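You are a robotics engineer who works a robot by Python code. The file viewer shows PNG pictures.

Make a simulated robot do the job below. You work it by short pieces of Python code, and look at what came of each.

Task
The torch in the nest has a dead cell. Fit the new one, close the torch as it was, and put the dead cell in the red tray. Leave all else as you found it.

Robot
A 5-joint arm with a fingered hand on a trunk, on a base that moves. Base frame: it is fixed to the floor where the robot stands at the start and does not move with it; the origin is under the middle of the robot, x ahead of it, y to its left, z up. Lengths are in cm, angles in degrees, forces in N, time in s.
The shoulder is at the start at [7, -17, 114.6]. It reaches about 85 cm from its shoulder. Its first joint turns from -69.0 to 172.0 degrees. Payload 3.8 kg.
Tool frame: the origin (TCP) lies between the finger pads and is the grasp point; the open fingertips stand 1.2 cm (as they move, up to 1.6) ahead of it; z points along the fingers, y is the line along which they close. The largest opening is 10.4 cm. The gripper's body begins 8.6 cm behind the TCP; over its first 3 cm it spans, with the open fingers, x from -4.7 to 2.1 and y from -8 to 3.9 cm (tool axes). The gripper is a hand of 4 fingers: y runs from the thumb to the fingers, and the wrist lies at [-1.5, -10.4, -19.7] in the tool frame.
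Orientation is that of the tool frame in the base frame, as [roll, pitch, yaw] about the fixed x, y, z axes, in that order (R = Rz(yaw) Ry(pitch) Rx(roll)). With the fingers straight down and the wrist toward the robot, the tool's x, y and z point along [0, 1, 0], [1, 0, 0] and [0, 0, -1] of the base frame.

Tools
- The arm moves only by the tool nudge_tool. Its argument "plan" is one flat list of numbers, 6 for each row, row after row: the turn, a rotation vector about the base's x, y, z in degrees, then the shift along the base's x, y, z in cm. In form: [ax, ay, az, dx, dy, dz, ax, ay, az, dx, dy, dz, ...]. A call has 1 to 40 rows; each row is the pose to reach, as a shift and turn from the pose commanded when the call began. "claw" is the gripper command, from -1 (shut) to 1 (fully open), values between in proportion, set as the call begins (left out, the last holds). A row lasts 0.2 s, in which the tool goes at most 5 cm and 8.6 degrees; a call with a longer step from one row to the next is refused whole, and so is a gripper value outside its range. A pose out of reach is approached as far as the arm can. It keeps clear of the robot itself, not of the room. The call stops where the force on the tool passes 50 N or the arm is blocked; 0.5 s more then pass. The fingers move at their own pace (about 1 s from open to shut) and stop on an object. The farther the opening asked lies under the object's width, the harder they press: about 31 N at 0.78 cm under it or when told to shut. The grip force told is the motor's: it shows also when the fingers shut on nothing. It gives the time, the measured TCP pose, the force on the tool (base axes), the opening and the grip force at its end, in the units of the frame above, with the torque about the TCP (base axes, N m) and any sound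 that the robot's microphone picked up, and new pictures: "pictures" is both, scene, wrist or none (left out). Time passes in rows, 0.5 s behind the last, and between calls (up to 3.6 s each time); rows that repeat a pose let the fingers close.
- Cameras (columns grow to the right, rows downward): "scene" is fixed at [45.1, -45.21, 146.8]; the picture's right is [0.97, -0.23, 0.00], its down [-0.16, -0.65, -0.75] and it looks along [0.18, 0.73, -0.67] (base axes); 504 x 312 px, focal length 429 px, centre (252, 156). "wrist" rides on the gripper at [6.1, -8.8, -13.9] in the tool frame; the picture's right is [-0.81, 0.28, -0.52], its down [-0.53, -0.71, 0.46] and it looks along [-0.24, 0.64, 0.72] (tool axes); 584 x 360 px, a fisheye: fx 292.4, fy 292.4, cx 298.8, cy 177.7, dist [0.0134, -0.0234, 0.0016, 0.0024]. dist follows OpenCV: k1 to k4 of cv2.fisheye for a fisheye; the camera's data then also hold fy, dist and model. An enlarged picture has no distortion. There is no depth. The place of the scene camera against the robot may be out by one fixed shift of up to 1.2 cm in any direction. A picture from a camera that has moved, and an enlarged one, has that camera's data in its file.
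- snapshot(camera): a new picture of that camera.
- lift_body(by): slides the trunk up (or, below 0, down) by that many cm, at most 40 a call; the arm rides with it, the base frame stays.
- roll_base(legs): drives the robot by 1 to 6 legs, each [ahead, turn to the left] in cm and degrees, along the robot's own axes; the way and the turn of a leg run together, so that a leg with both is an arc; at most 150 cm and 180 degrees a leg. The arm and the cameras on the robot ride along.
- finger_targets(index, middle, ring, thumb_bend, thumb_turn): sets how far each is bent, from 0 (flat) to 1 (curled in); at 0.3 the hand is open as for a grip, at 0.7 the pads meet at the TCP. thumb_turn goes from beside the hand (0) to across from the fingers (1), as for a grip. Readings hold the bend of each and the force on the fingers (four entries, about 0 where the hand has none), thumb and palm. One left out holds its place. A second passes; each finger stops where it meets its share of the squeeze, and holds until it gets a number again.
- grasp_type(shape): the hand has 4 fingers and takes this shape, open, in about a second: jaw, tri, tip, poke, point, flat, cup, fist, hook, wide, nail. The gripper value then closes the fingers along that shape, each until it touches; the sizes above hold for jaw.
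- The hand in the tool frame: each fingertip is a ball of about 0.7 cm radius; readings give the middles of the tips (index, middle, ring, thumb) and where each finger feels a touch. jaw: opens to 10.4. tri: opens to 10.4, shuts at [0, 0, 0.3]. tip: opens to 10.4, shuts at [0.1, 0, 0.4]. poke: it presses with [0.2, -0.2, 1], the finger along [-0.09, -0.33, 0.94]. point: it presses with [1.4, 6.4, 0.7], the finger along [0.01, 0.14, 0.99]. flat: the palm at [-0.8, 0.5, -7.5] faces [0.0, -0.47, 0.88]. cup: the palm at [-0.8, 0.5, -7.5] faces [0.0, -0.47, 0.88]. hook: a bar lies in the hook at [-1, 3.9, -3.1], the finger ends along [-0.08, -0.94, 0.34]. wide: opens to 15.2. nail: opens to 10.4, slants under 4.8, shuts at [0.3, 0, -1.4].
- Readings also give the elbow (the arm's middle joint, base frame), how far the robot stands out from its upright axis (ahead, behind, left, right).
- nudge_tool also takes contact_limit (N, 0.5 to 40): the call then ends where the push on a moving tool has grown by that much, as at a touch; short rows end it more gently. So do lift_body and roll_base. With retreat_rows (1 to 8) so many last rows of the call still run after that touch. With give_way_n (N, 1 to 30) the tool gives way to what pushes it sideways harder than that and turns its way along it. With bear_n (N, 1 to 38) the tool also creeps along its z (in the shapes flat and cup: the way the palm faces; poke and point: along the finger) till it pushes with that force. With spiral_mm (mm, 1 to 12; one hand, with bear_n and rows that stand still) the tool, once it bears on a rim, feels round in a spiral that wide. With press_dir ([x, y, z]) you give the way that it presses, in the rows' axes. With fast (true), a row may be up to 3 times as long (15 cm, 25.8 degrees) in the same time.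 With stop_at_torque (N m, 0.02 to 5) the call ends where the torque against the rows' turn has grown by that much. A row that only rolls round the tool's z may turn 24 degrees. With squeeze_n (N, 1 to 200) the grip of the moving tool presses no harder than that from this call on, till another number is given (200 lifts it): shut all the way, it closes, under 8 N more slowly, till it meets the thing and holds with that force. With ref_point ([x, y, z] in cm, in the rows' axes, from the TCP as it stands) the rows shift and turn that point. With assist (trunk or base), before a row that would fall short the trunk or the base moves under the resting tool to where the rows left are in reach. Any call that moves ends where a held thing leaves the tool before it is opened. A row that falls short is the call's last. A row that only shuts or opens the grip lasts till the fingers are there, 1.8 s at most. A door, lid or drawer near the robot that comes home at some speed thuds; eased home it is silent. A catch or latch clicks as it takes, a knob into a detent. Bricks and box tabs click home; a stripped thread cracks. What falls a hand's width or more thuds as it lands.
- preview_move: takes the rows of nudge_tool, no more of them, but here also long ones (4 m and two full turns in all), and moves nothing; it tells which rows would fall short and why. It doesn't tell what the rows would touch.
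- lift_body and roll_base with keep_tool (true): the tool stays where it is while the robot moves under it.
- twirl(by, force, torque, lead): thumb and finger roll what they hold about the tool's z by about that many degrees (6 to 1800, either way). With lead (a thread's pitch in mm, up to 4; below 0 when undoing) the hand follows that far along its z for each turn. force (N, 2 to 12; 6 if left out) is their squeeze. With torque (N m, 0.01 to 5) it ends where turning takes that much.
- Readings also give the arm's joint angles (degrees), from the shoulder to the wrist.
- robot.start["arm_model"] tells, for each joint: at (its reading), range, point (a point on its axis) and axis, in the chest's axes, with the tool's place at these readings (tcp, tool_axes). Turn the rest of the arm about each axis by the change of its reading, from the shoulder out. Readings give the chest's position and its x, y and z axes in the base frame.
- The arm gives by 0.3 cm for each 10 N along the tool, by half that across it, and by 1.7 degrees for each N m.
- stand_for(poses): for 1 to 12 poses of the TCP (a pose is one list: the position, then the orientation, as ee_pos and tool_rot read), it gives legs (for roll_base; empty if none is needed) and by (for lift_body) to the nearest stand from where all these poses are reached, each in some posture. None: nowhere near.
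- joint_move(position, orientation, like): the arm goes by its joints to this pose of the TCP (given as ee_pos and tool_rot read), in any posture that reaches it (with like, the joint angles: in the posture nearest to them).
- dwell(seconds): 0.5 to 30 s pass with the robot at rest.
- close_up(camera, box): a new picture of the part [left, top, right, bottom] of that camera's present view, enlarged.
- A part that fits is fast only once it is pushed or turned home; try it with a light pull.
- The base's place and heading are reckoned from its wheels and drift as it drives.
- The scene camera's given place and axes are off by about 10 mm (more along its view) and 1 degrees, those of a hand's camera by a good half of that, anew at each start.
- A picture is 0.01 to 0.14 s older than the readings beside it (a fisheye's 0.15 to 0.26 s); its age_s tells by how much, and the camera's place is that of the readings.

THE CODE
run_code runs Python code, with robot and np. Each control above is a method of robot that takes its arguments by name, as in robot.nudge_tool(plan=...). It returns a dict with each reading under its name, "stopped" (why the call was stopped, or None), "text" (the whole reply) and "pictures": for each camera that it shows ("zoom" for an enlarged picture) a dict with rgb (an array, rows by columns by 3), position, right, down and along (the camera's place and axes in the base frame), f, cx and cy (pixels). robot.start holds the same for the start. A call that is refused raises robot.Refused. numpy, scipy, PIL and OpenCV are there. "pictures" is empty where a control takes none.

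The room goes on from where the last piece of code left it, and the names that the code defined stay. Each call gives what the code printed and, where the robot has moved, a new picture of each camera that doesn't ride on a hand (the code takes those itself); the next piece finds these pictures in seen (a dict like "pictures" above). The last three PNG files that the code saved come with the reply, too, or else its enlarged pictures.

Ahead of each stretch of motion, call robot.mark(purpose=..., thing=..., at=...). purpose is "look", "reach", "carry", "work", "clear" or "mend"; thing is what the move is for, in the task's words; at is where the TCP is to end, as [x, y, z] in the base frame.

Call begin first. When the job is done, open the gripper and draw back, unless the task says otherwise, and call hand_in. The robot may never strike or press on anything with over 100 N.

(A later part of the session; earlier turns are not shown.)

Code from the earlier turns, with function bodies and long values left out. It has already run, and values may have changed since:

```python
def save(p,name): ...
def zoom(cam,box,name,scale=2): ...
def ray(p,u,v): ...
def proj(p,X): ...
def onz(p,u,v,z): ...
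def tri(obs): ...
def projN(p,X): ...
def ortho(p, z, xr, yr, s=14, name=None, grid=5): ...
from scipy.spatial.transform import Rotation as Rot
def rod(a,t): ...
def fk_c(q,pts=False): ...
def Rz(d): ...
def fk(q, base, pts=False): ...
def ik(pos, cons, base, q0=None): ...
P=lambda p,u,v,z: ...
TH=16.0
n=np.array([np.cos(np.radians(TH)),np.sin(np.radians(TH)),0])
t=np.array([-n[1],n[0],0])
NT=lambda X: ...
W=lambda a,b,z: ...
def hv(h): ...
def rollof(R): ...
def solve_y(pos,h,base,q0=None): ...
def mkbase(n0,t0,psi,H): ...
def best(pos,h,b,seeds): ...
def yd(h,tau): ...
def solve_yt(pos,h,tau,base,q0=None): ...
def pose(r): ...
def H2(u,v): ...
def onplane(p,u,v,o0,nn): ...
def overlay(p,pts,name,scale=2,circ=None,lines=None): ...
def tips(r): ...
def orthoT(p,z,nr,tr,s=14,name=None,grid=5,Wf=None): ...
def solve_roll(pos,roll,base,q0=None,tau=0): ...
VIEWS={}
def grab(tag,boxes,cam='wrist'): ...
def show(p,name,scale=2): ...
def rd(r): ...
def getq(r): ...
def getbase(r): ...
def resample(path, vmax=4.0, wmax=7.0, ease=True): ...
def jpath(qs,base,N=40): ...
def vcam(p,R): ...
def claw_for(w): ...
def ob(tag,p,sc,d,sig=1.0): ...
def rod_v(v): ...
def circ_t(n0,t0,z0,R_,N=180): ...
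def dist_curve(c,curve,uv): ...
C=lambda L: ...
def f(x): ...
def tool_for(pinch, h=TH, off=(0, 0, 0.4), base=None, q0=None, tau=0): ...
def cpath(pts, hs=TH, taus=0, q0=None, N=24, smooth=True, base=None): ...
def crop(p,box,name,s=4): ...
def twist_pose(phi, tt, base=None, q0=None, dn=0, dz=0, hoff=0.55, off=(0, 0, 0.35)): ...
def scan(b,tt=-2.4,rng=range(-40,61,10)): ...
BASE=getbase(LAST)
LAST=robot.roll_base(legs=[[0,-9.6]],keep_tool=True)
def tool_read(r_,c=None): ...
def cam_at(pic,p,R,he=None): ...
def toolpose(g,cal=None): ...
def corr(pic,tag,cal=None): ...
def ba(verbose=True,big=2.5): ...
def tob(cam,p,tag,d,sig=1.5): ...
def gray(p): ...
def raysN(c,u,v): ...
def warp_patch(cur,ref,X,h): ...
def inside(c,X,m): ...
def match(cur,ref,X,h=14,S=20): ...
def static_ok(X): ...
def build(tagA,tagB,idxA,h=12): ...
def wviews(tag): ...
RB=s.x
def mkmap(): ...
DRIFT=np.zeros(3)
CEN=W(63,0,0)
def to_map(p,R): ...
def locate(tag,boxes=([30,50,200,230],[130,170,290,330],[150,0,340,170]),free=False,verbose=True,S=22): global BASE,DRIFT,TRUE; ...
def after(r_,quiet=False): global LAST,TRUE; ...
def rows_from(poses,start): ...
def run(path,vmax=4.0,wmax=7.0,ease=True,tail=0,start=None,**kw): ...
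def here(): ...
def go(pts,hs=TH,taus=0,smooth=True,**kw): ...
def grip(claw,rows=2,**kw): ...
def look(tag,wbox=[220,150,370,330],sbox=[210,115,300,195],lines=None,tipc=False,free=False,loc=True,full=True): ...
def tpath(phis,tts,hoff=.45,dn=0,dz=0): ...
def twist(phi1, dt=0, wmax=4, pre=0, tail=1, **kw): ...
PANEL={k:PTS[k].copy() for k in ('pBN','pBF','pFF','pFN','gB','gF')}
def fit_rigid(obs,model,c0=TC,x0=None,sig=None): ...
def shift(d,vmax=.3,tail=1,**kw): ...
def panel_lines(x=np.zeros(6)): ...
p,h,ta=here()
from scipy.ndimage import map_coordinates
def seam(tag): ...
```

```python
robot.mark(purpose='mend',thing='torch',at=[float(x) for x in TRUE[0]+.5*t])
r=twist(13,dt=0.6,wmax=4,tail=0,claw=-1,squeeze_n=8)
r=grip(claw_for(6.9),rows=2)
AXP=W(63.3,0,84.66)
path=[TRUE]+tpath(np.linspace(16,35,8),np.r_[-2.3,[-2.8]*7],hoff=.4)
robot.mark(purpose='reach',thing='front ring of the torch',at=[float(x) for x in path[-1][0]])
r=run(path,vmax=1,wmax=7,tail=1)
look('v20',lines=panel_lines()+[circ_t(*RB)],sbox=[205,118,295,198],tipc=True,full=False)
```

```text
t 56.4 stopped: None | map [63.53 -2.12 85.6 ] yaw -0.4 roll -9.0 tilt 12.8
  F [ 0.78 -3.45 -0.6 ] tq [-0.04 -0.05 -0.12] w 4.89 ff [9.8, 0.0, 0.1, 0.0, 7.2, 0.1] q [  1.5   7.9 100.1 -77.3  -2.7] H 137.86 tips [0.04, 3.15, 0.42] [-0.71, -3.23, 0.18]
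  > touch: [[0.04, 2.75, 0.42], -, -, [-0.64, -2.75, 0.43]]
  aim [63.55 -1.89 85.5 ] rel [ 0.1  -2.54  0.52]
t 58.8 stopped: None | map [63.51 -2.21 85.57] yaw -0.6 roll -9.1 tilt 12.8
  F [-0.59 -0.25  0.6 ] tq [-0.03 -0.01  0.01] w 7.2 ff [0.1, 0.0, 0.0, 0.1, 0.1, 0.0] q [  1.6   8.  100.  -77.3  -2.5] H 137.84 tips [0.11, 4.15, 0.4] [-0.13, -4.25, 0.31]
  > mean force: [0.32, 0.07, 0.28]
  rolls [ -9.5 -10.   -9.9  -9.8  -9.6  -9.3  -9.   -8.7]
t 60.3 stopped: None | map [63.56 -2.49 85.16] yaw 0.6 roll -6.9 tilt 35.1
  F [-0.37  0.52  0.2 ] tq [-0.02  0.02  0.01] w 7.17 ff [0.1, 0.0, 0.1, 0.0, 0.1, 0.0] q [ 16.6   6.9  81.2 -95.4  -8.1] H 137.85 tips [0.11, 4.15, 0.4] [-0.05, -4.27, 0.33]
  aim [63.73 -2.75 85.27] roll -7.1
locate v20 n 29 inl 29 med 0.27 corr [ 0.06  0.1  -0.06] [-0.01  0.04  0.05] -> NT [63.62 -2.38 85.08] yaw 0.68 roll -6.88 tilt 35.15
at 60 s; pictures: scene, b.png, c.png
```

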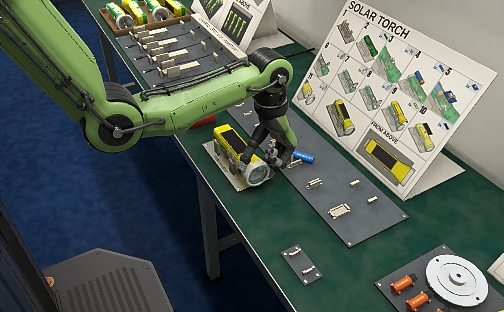

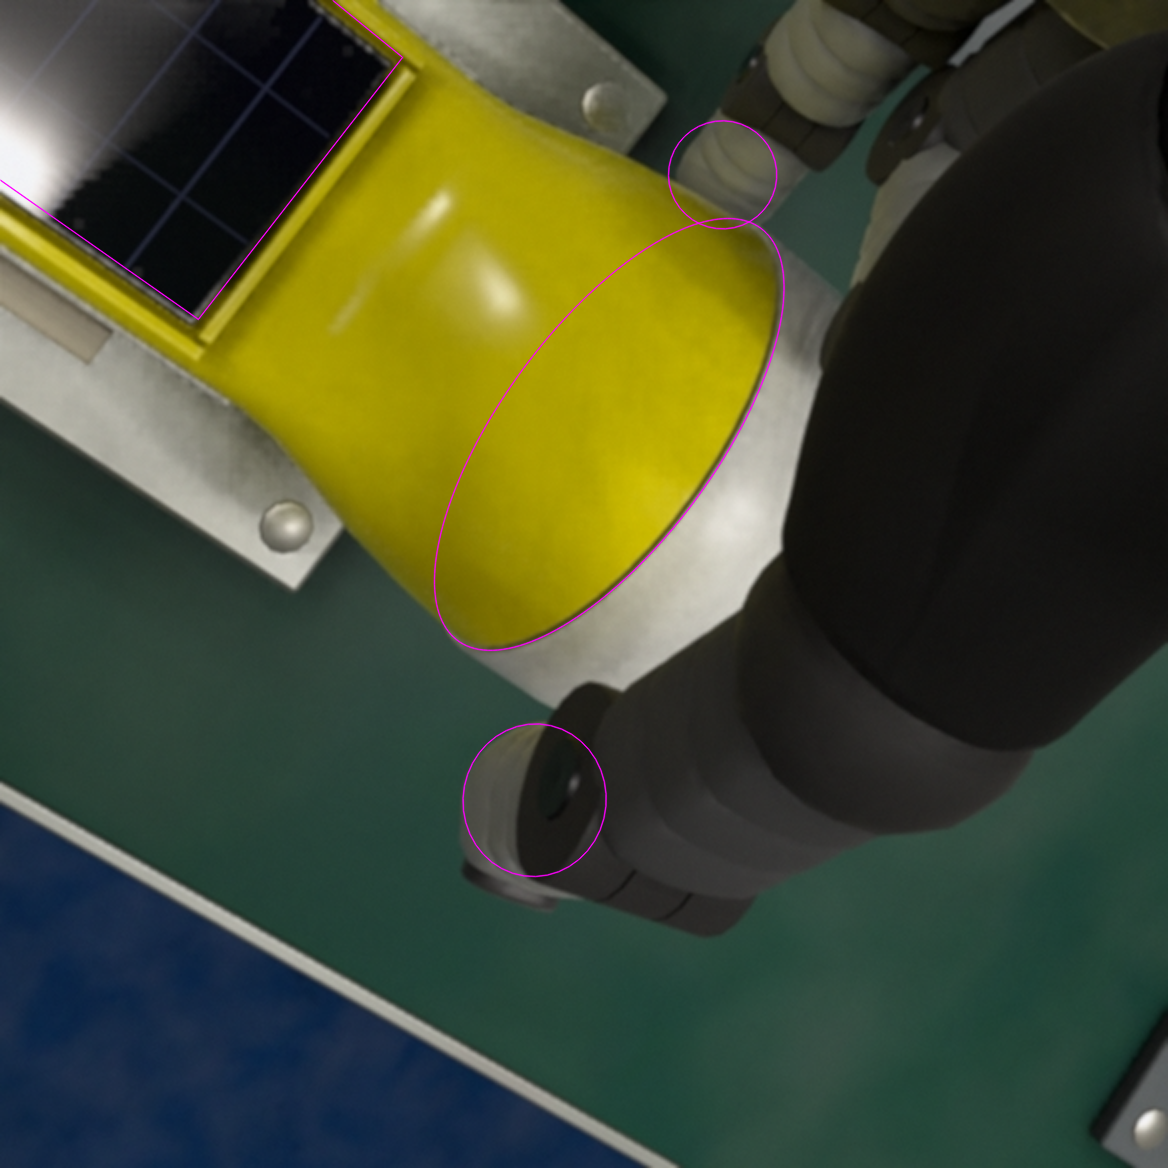

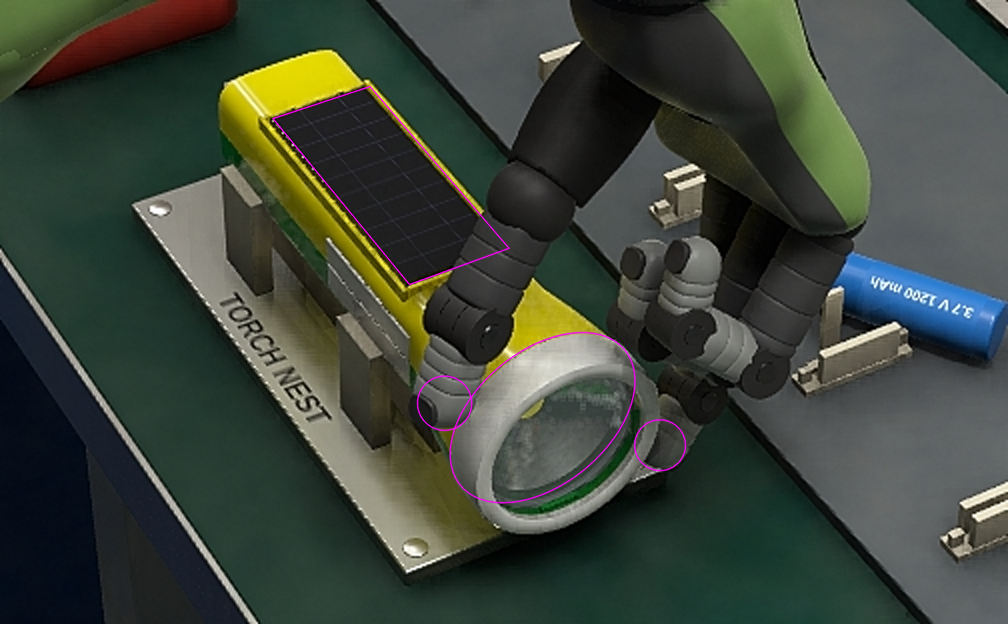

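```python
DRIFT=DRIFT+np.r_[W(.05,.11,0)[:2],0]; DZ=-.05
def to_map(p,R):
    D=Rz(DRIFT[2]); return D@(p-CEN)+CEN+np.r_[DRIFT[:2],DZ],D@R
p,h,ta=here()
r=go([p+W(.08,-.38,.14)],hs=TH,taus=35,vmax=.4,tail=0)
r=grip(-1,rows=2,squeeze_n=12)
locate('v21')
robot.mark(purpose='work',thing='front ring of the torch',at=[float(x) for x in TRUE[0]-.4*t])
r=shift(-.4*t,vmax=.2,tail=2)
look('v22',lines=panel_lines()+[circ_t(*RB)],sbox=[205,118,295,198],tipc=True,full=False)
```

```text
t 61.3 stopped: None | map [63.84 -2.79 85.29] yaw -0.2 roll -7.3 tilt 34.6
  F [ 0.12  0.07 -0.3 ] tq [0.02 0.04 0.01] w 7.17 ff [0.1, 0.0, 0.0, 0.1, 0.0, 0.0] q [ 16.7   7.3  81.3 -95.1  -7.6] H 137.85 tips [0.11, 4.15, 0.4] [-0.05, -4.27, 0.33]
  aim [63.7  -2.76 85.22] roll -7.1
t 62.9 stopped: None | map [63.86 -2.8  85.27] yaw -0.2 roll -7.3 tilt 34.7
  F [ 0.22 -0.69  0.4 ] tq [-0.04  0.    0.03] w 5.0 ff [11.4, 0.0, 0.1, 0.0, 11.4, 0.1] q [ 16.8   7.3  81.1 -95.1  -7.6] H 137.85 tips [0.03, 3.14, 0.45] [-0.03, -3.4, 0.3]
  > mean force: [0.09, -0.26, 0.35]
  > touch: [[-0.02, 2.83, 0.44], -, -, [-0.02, -2.92, 0.29]]
locate v21 n 29 inl 29 med 0.28 corr [-0.1   0.02 -0.11] [-0.01  0.04  0.1 ] -> NT [63.81 -2.77 85.14] yaw -0.07 roll -7.29 tilt 34.78
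t 64.5 stopped: None | map [63.79 -3.11 85.28] yaw -0.4 roll -7.6 tilt 34.8
  F [ 0.52  1.1  -0.3 ] tq [ 0.01 -0.01  0.02] w 5.05 ff [11.9, 0.0, 0.0, 0.1, 11.4, 0.0] q [ 16.7   7.6  81.2 -95.2  -7.7] H 137.84 tips [0.12, 3.25, 0.5] [-0.03, -3.4, 0.3]
  > mean force: [-0.32, 0.35, -0.01]
  > touch: [[-0.04, 2.82, 0.38], -, -, [-0.01, -2.84, 0.25]]
  aim [63.81 -3.17 85.14] roll -7.5
locate v22 n 28 inl 28 med 0.29 corr [ 0.01  0.03 -0.02] [-0.    0.03  0.11] -> NT [63.79 -3.04 85.21] yaw -0.25 roll -7.52 tilt 34.81
at 64 s; pictures: scene, b.png, c.png
```

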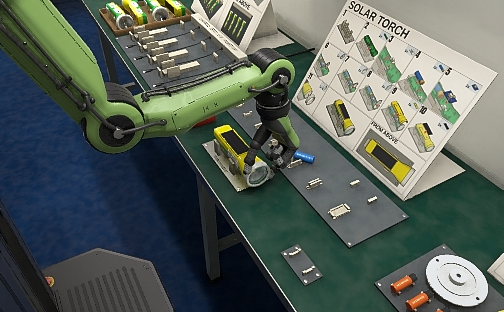

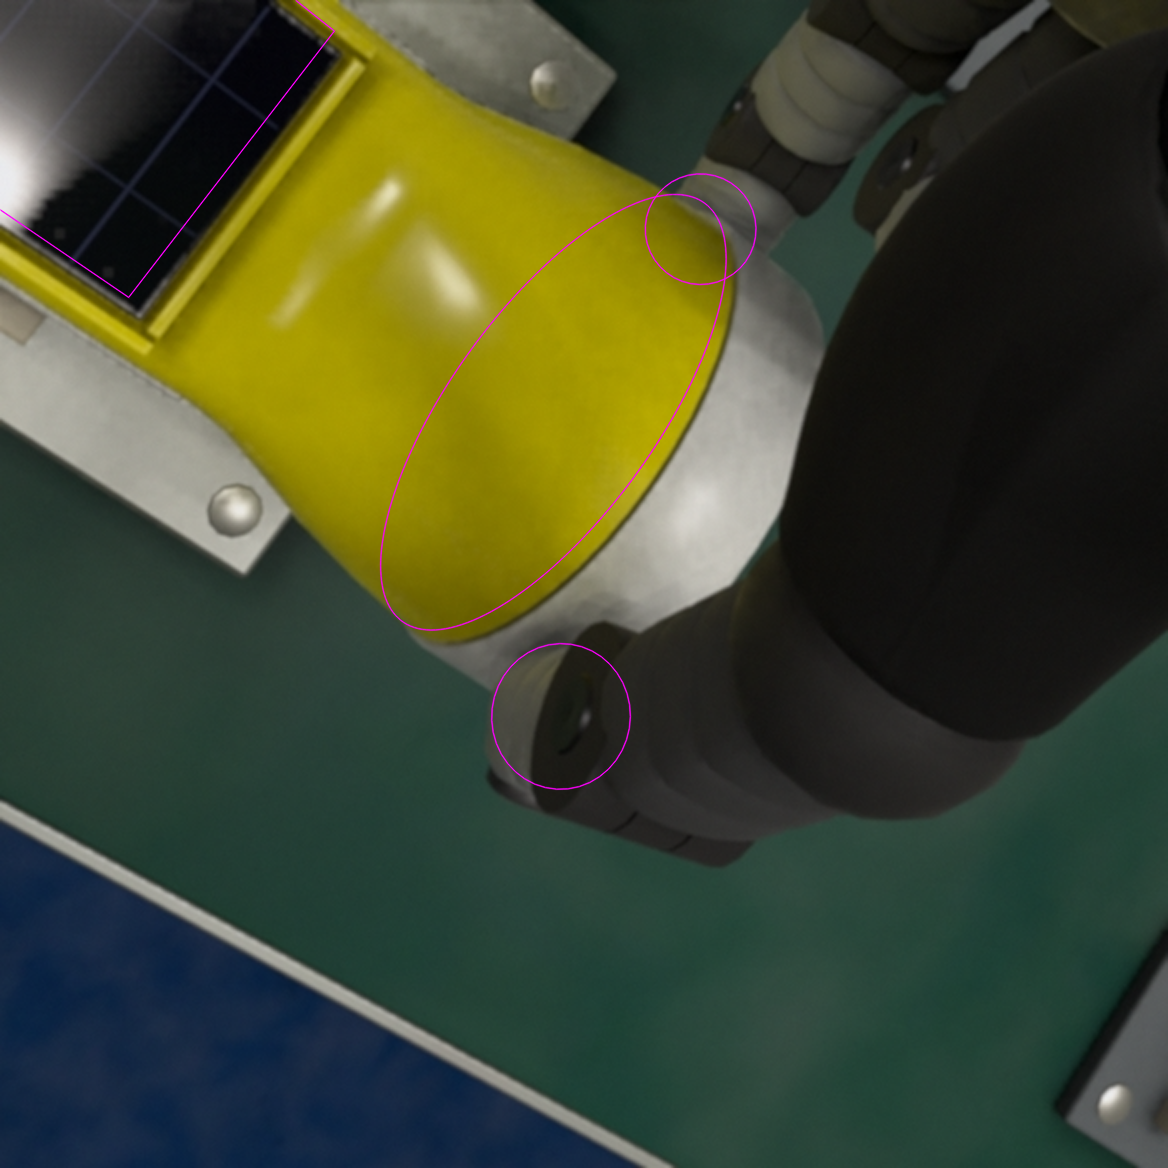

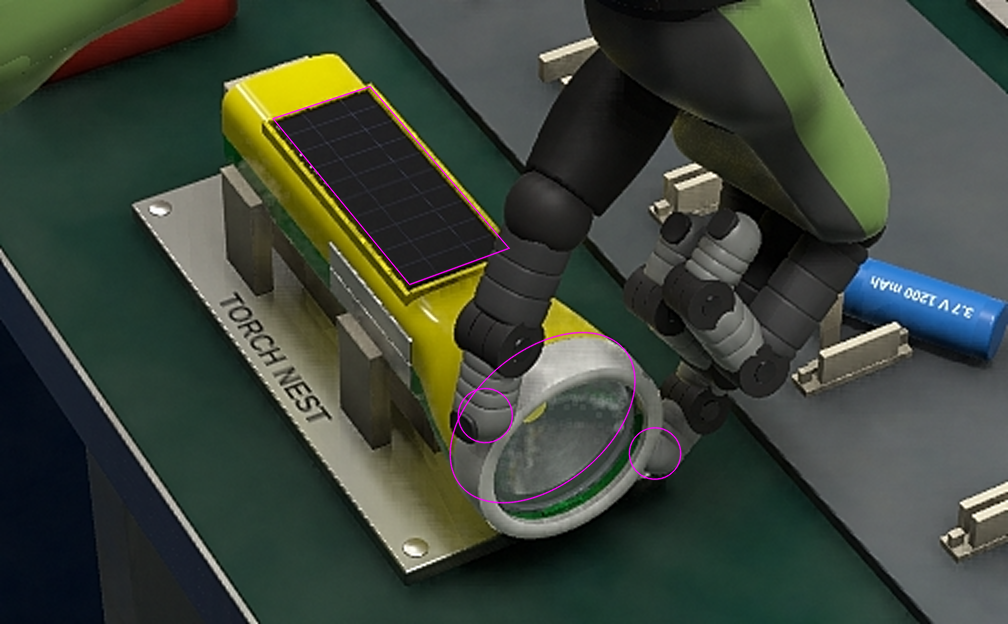

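```python
r=shift(0.85*t+[0,0,-.3],vmax=.3,tail=1,claw=-1,squeeze_n=24)
r=twist(20,wmax=3,tail=2,stop_at_torque=0.3)
look('v23',lines=panel_lines()+[circ_t(*RB)],sbox=[205,118,295,198],full=False)
```

```text
t 65.7 stopped: None | map [63.81 -2.46 85.12] yaw -0.5 roll -7.0 tilt 34.8
  F [ 0.63 -6.53  2.6 ] tq [-0.03 -0.02 -0.04] w 4.48 ff [23.3, 0.0, 0.0, 0.1, 24.4, 0.1] q [ 16.8   7.   80.8 -95.1  -7.1] H 137.81 tips [-0.17, 3.08, 0.41] [-0.21, -3.41, 0.28]
  > touch: [[-0.2, 2.74, 0.48], -, -, [-0.23, -2.87, 0.31]]
  aim [63.79 -2.19 84.91] roll -6.6
t 67.0 stopped: None | map [63.74 -2.51 85.21] yaw -0.4 roll -8.0 tilt 28.7
  F [-1.42 -6.77  4.1 ] tq [-0.08  0.13 -0.06] w 4.48 ff [21.8, 0.0, 0.1, 0.1, 25.1, 0.1] q [ 12.4   7.3  87.5 -91.2  -6.3] H 137.81 tips [-0.17, 3.08, 0.41] [-0.21, -3.41, 0.28]
  > touch: [[-0.25, 2.69, 0.44], -, -, [-0.25, -2.96, 0.33]]
  > out of reach, approached as far as the arm can: row 4 (row 4: the arm can't take that pose from this posture; short by 0.3 cm and 3.0 degrees)
  aim [63.68 -2.45 85.23] rel [ 0.16 -2.51  0.32]
locate v23 n 25 inl 22 med 0.71 corr [-0.05  0.04 -0.01] [-0.03  0.57  0.27] -> NT [63.72 -2.52 85.17] yaw -0.04 roll -7.84 tilt 29.20
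at 67 s; pictures: scene, b.png, c.png
```

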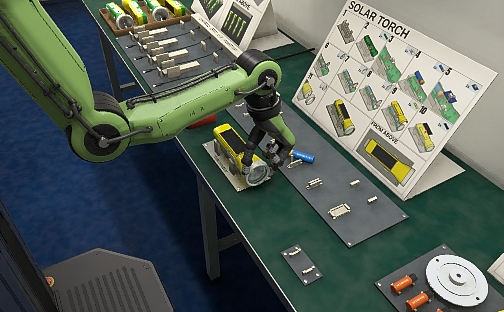

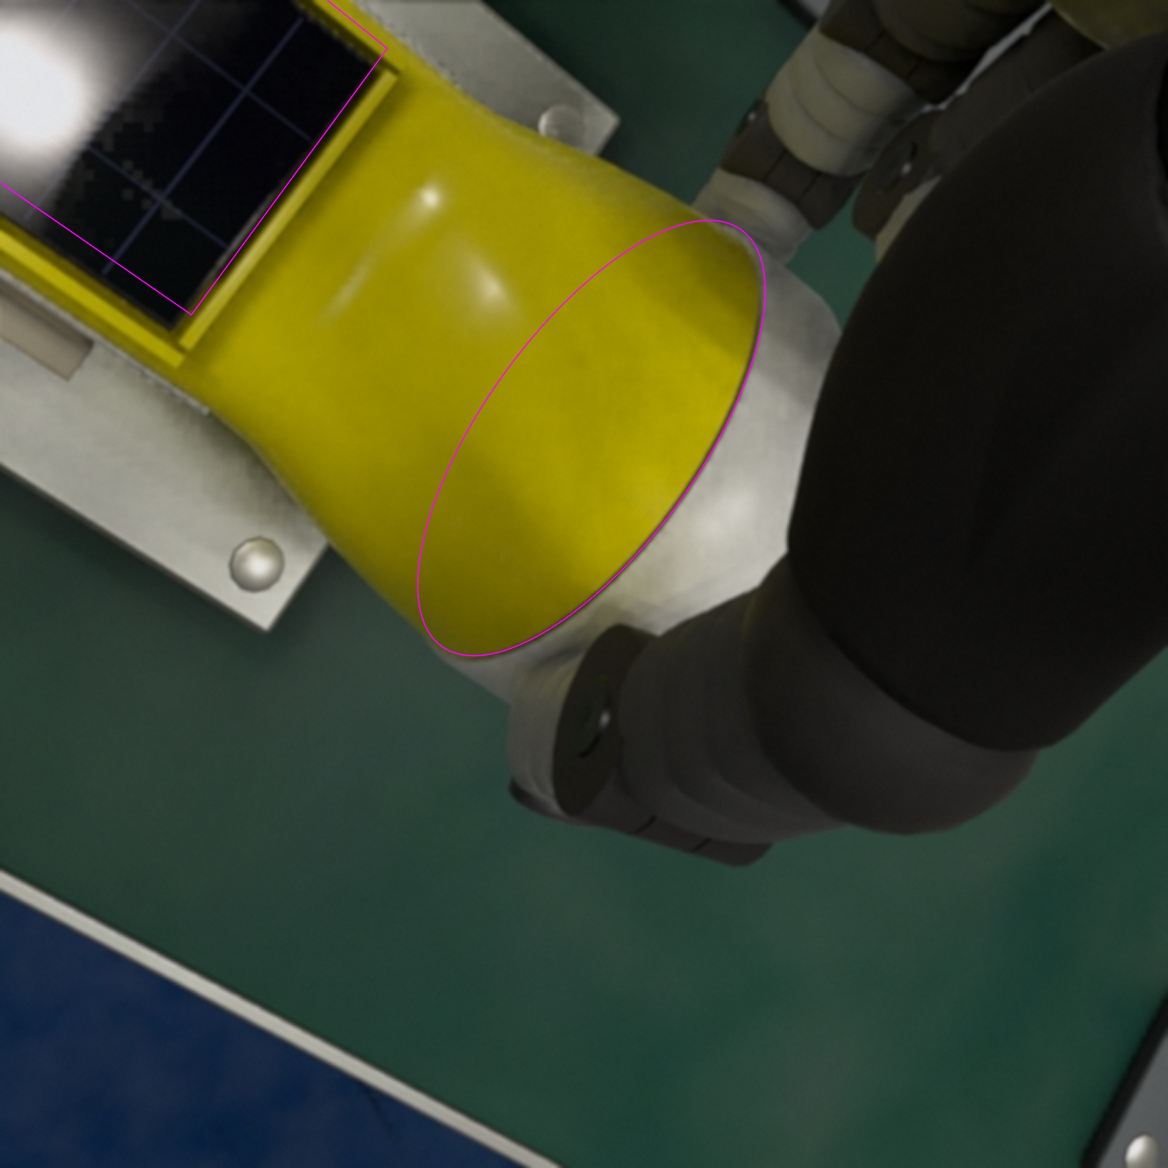

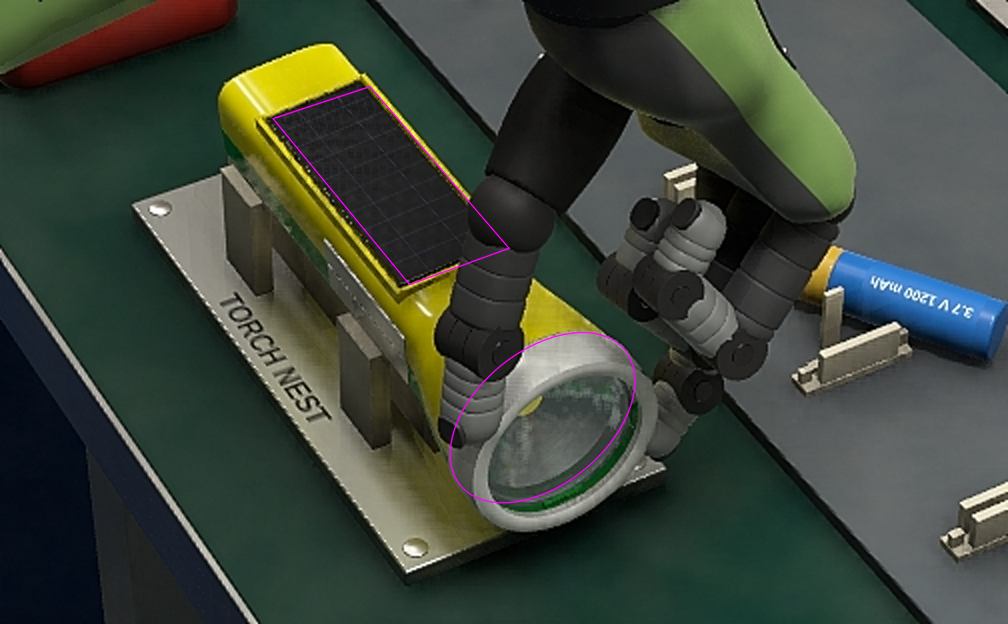

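```python
pv=robot.preview_move(plan=[0.0]*6); print(pv.keys()); print(pv['text'])
print(np.array(tips(LAST)))
for ax,nm in ((n,'n'),(t,'t'),(np.array([0,0,1.]),'z')):
    for a in (-6,-3,3,6):
        print(nm,a,robot.preview_move(plan=[float(x) for x in list(ax*a)+[0,0,0]])['text'].split('\n')[0][:170])
```

```text
dict_keys(['stopped', 'text', 'every row is in reach', 'fingertips at the last pose, as now bent (base frame)', 'pictures'])
every row is in reach
fingertips at the last pose, as now bent (base frame): [[64.6, 16.4, 83.3], [64.5, 16.7, 90.5], [65.2, 15.4, 91.4], [59.1, 14.9, 86.5]]
[[64.6  16.09 83.47]
 [64.63 16.41 90.75]
 [65.24 14.97 91.58]
 [59.19 14.51 86.7 ]]
n -6 would fall short: row 1 (row 1: the arm can't take that pose from this posture; short by 0.1 cm and 6.0 degrees; no clear posture reaches the last pose from here; with as
n -3 would fall short: row 1 (row 1: the arm can't take that pose from this posture; short by 0.1 cm and 3.0 degrees; no clear posture reaches the last pose from here; with as
n 3 would fall short: row 1 (row 1: the arm can't take that pose from this posture; short by 0.1 cm and 3.0 degrees; no clear posture reaches the last pose from here; it does
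n 6 would fall short: row 1 (row 1: the arm can't take that pose from this posture; short by 0.1 cm and 6.0 degrees; no clear posture reaches the last pose from here; with as
t -6 every row is in reach
t -3 every row is in reach
t 3 every row is in reach
t 6 every row is in reach
z -6 every row is in reach
z -3 every row is in reach
z 3 every row is in reach
z 6 every row is in reach
at 67 s; pictures: scene
```

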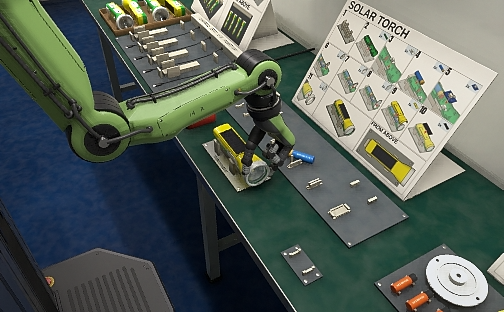

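```python
KEY='fingertips at the last pose, as now bent (base frame)'
def pvw(row):
    pv=robot.preview_move(plan=[float(x) for x in row]); return pv['text'].startswith('every'),np.array(pv[KEY]) if KEY in pv else None
import time; t0=time.time()
print([(a,pvw(list(n*a)+[0,0,0])[0]) for a in np.arange(-2.5,2.6,.25)]); print(time.time()-t0)
def cmd_pose():
    # commanded pose from dithered previews of the fingertips
    F=np.array(LAST['fingertips']); acc=[]
    for d in np.linspace(-.04,.04,5):
        ok,X=pvw([0,0,0,d,d,d]); acc.append(X-d)
    X=np.mean(acc,0)
    Fc=F-F.mean(0); R_,_=Rot.align_vectors(X-X.mean(0),Fc); R_=R_.as_matrix()
    return X.mean(0)-R_@F.mean(0),R_,X
pc,Rc,X=cmd_pose(); pm,Rm=pose(LAST); print(X,NT(pc-pm),NT(np.degrees(Rot.from_matrix(Rc@Rm.T).as_rotvec())))
```

```text
[(np.float64(-2.5), True), (np.float64(-2.25), True), (np.float64(-2.0), True), (np.float64(-1.75), True), (np.float64(-1.5), True), (np.float64(-1.25), True), (np.float64(-1.0), True), (np.float64(-0.75), True), (np.float64(-0.5), True), (np.float64(-0.25), True), (np.float64(0.0), True), (np.float64(0.25), True), (np.float64(0.5), True), (np.float64(0.75), True), (np.float64(1.0), True), (np.float64(1.25), True), (np.float64(1.5), True), (np.float64(1.75), True), (np.float64(2.0), True), (np.float64(2.25), True), (np.float64(2.5), True)]
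3.409648895263672
[[64.58 16.44 83.28]
 [64.52 16.72 90.46]
 [65.2  15.4  91.4 ]
 [59.14 14.86 86.46]] [ 0.06  0.34 -0.23] [-0.35 -0.24  0.18]
at 67 s; pictures: scene
```

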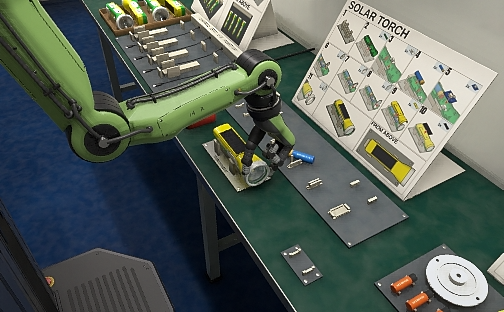

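```python
print(pvw(list(n*2.5)+[0,0,0])[1]-X); print(pvw(list(t*2.5)+[0,0,0])[1]-X)
print([(a,pvw(list(n*a)+[0,0,0])[0]) for a in (-2.95,-2.85,-2.7,2.7,2.85,2.95)])
r=twist(0,wmax=4,tail=2,stop_at_torque=0.3)
look('v24',lines=panel_lines()+[circ_t(*RB)],sbox=[205,118,295,198],full=False)
```

```text
[[ 0.02  0.06  0.02]
 [ 0.08 -0.22  0.04]
 [ 0.1  -0.3  -0.1 ]
 [ 0.06 -0.06  0.04]]
[[-0.08 -0.04 -0.08]
 [ 0.18  0.08 -0.06]
 [ 0.3   0.1  -0.1 ]
 [ 0.06  0.04  0.14]]
[(-2.95, False), (-2.85, True), (-2.7, True), (2.7, True), (2.85, True), (2.95, False)]
t 69.2 stopped: None | map [63.42 -2.54 85.47] yaw 0.1 roll -9.1 tilt -0.3
  F [ -1.81 -11.03   7.3 ] tq [-0.02  0.13 -0.06] w 4.48 ff [22.3, 0.0, 0.0, 0.1, 25.0, 0.1] q [ -6.9   9.6 104.9 -60.6   0.6] H 137.79 tips [-0.05, 3.15, 0.44] [-0.39, -3.42, 0.14]
  > mean force: [1.05, -10.58, 7.03]
  > touch: [[-0.12, 2.68, 0.32], -, -, [-0.27, -3.1, 0.37]]
  aim [63.42 -2.52 85.31] rel [ 0.12 -2.57  0.31]
locate v24 n 49 inl 47 med 0.34 corr [-0.03  0.06  0.  ] [ 0.03 -0.01  0.1 ] -> NT [63.4  -2.47 85.49] yaw 0.23 roll -9.14 tilt -0.37
at 69 s; pictures: scene, b.png, c.png
```

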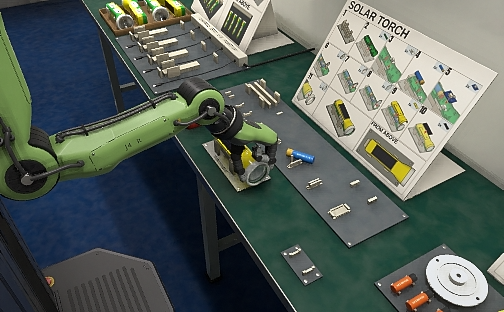

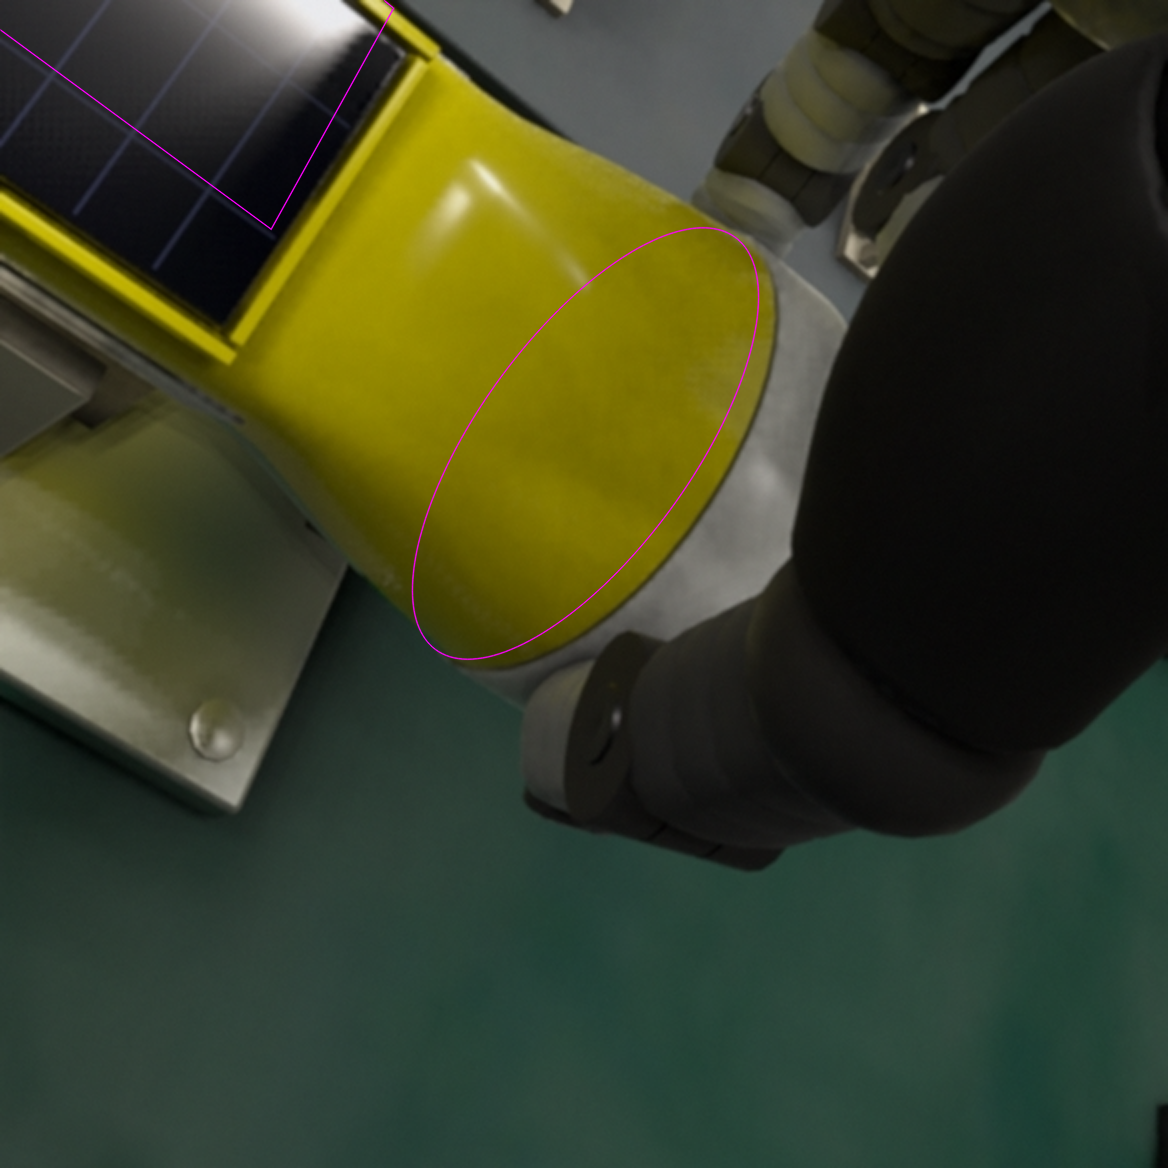

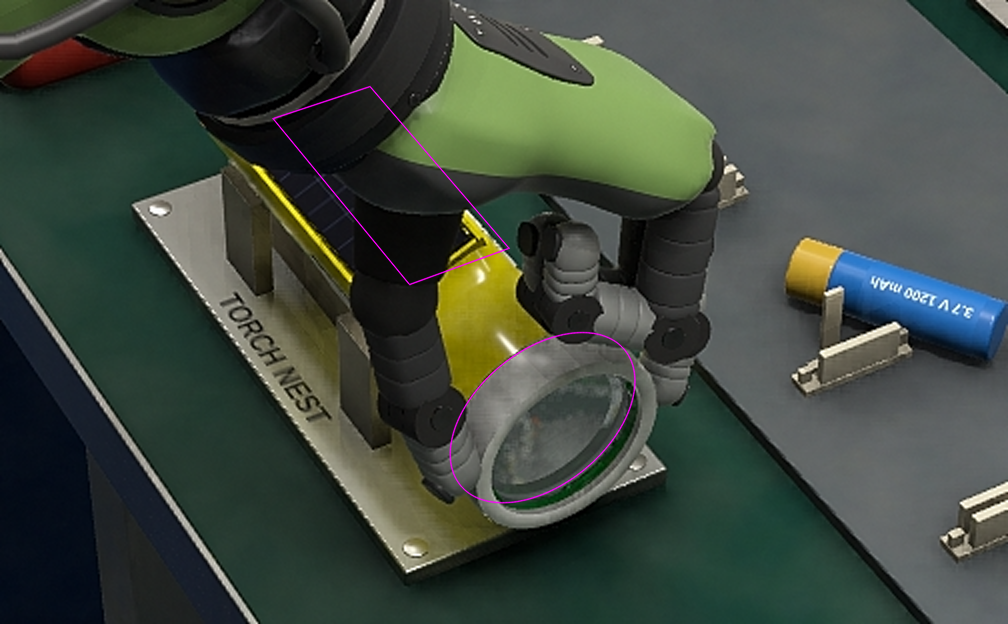

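```python
cs=corr(VIEWS['v16'][1],'s')
print('rail foot',NT(onz(cs,*H2(439,450),80.63)))
cz=corr(VIEWS['v17'][0],'v17'); print('block foot',NT(onz(cz,*H2(347,552),80.63)),NT(onz(cz,*H2(385,577),80.63)))
z=zoom('scene',[225,150,270,190],'a.png')
z2=zoom('wrist',[225,225,285,285],'b.png')
z3=zoom('scene',[330,15,375,50],'c.png')
```

```text
rail foot [62.19  2.06 80.63]
block foot [62.54 -0.99 80.63] [62.54 -1.62 80.63]
at 69 s; pictures: a.png, b.png, c.png
```

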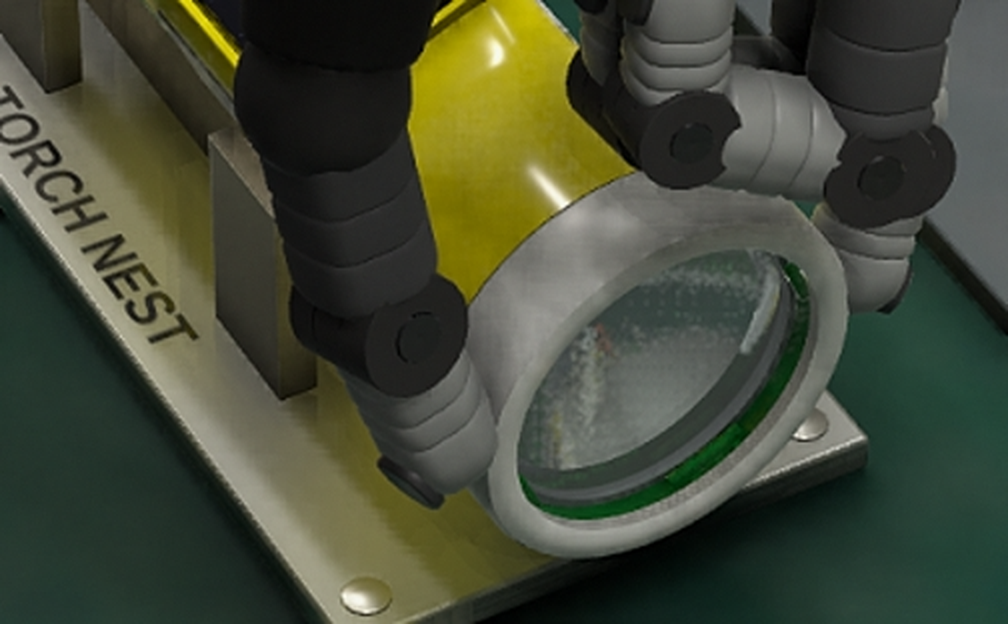

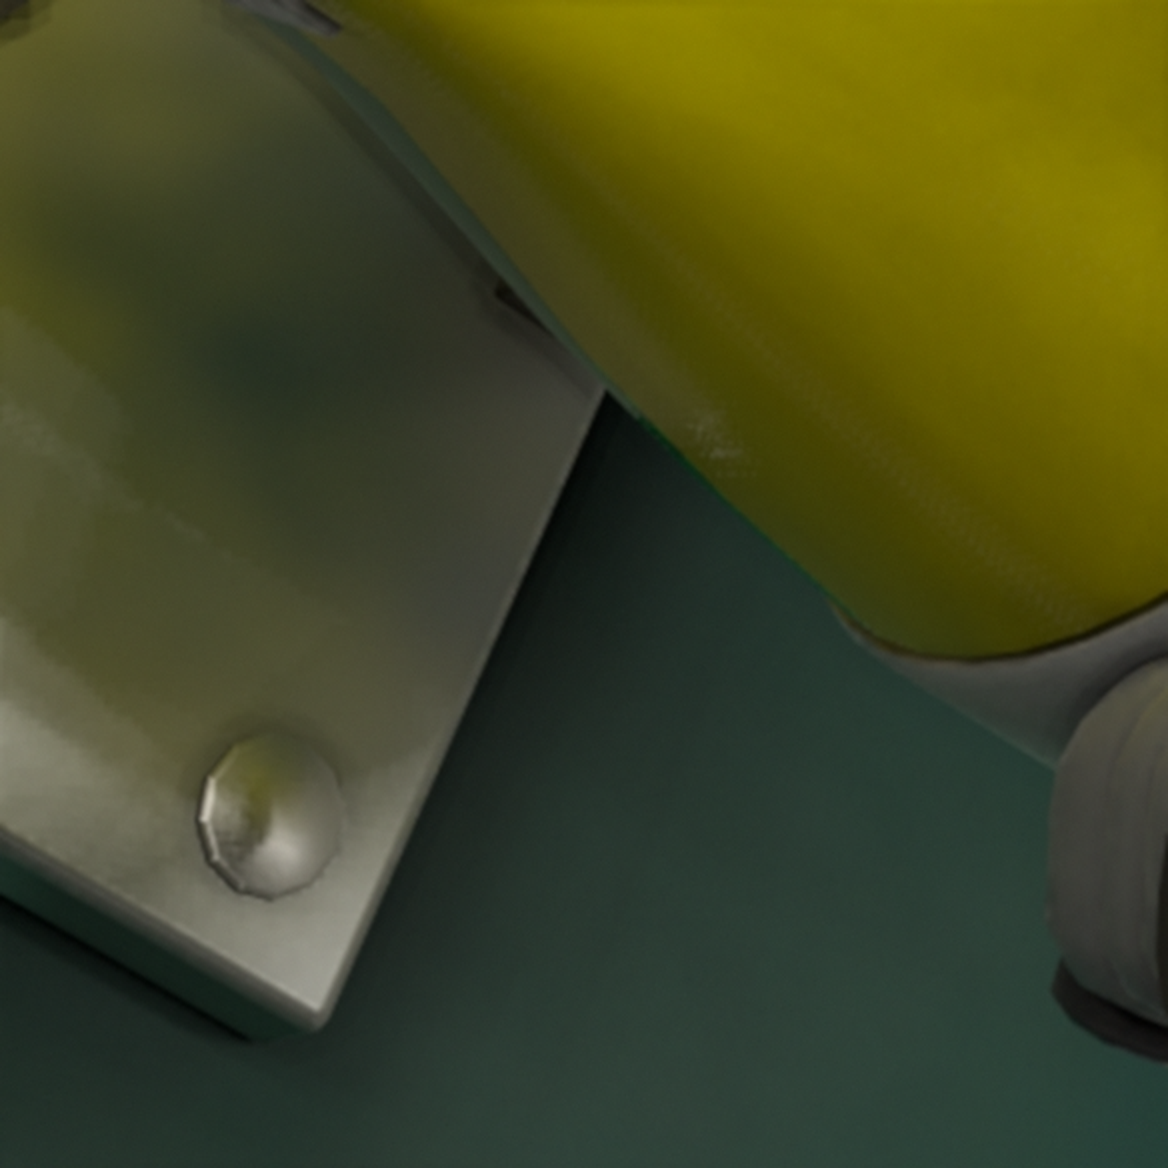

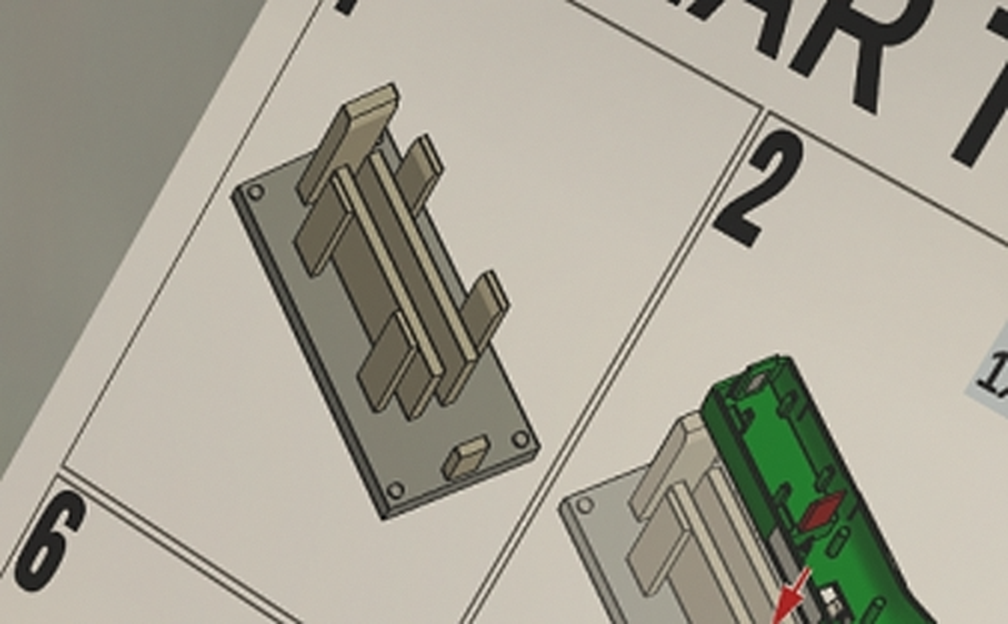

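```python
show(VIEWS['v24'][2],'a.png')
```

```text
at 69 s; pictures: a.png
```

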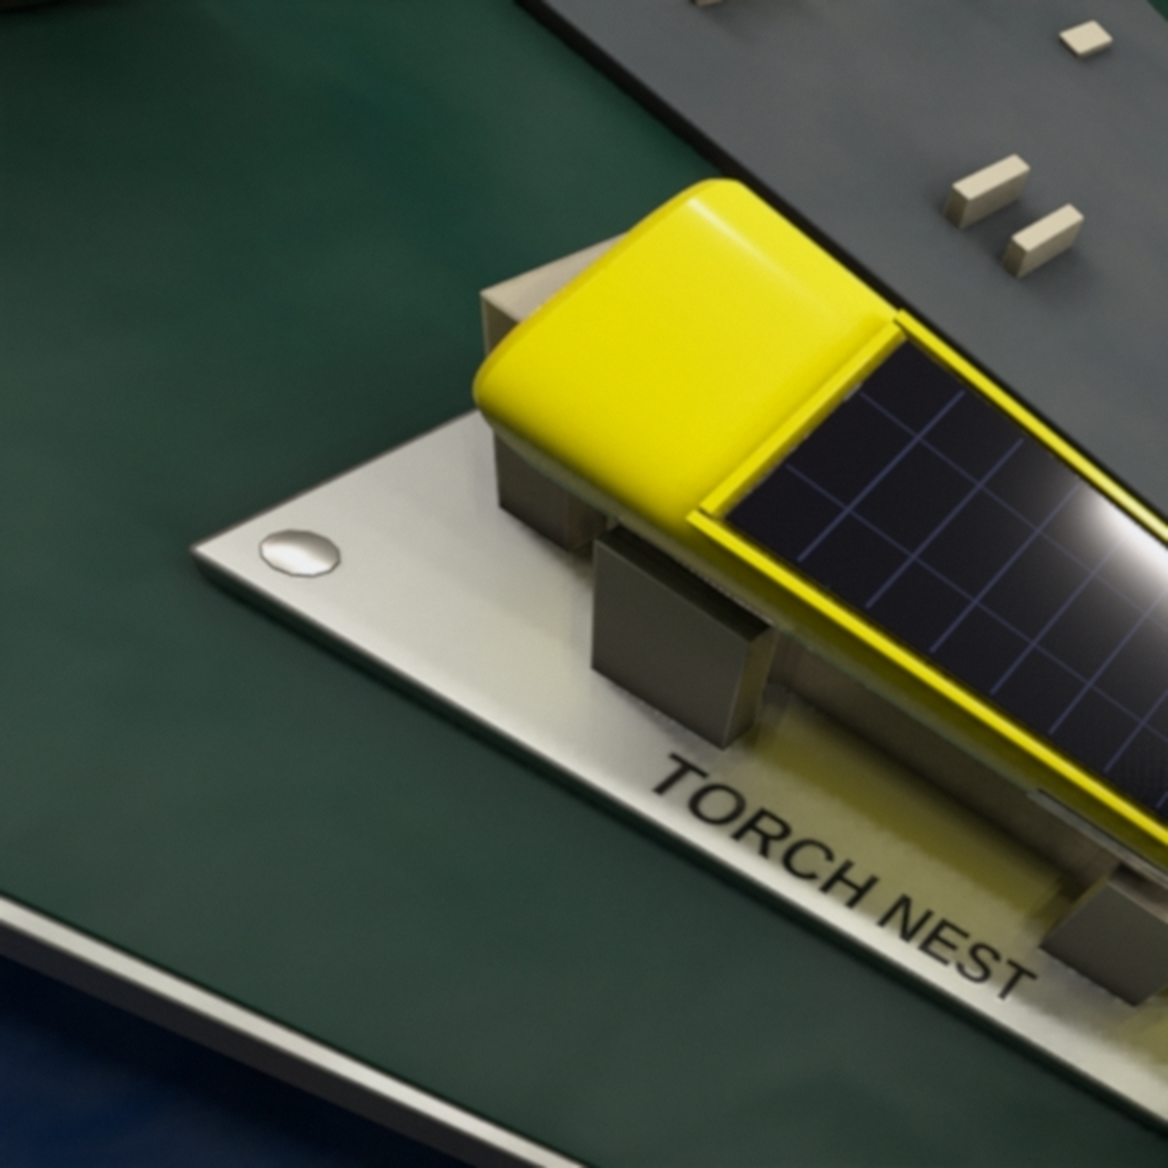

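```python
cz=corr(VIEWS['v24'][0],'v24'); cb=corr(VIEWS['v24'][2],'v24')
x,e=fit_rigid([(cz,'pFF',*H2(403,52),1),(cz,'pFN',*H2(221,322),1),(cb,'pBN',*H2(726,522),1),(cb,'pBF',*H2(908,339),1)],PANEL); print(x,e)
def CMD():
    pc,Rc,_=cmd_pose(); return to_map(pc,Rc)
def dense(path_kn,N=30):
    return path_kn
def goto(pts,hs=TH,taus=0,smooth=True,**kw):
    # absolute move of the commanded pose through TCP way points
    c=CMD(); p,R=c; h=np.degrees(np.arctan2(R[1,1],R[0,1])); ta=-np.degrees(np.arcsin(R[2,1])); m=len(pts)
    hs=np.broadcast_to(hs,m).astype(float); h=h+360*np.round((hs[0]-h)/360)
    path=cpath([p]+list(pts),np.r_[h,hs],np.r_[ta,np.broadcast_to(taus,m)],smooth=smooth)
    path[0]=c
    return run(path,start=c,**kw)
c=CMD(); print(NT(c[0]),NT(TRUE[0]))
phi=-x[4]-0.4-1.5
def tcp_at(phi,tt,hoff=.35): return twist_pose(phi,tt,BASE,getq(LAST),0,0,hoff)[1]
pts=[tcp_at(phi*.35,-2.75,.42),tcp_at(phi,-3.1,.4),tcp_at(phi,-5.8,.38)]
robot.mark(purpose='work',thing='torch',at=[float(v) for v in pts[-1]])
r=goto(pts,taus=[phi*.35,phi,phi],vmax=.8,wmax=4,tail=1,claw=-1,squeeze_n=7)
look('v25',lines=panel_lines(np.array([0,-3.1,0,0,0,0])),sbox=[205,118,295,198])
```

```text
[  0.13   0.05  -0.07   4.38 -24.56   2.55] 0.9208009159993935
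[63.47 -2.12 85.14] [63.4  -2.47 85.49]
t 72.2 stopped: None | map [63.5  -5.51 85.37] yaw 0.2 roll -12.4 tilt 22.8
  F [ 0.98  0.14 -0.9 ] tq [ 0.01 -0.01 -0.03] w 5.07 ff [7.9, 0.0, 0.0, 0.0, 7.6, 0.1] q [  8.   10.6  92.4 -85.4  -7.8] H 137.85 tips [0.02, 3.15, 0.4] [0.0, -3.5, 0.3]
  > touch: [[0.0, 2.73, 0.37], -, -, [0.08, -2.96, 0.33]]
  aim [63.58 -5.72 85.32] roll -12.3
locate v25 n 30 inl 27 med 0.49 corr [ 0.04 -0.07 -0.04] [-0.02  0.03  0.16] -> NT [63.56 -5.58 85.3 ] yaw 0.37 roll -12.43 tilt 22.83
at 72 s; pictures: scene, a.png, b.png, c.png
```

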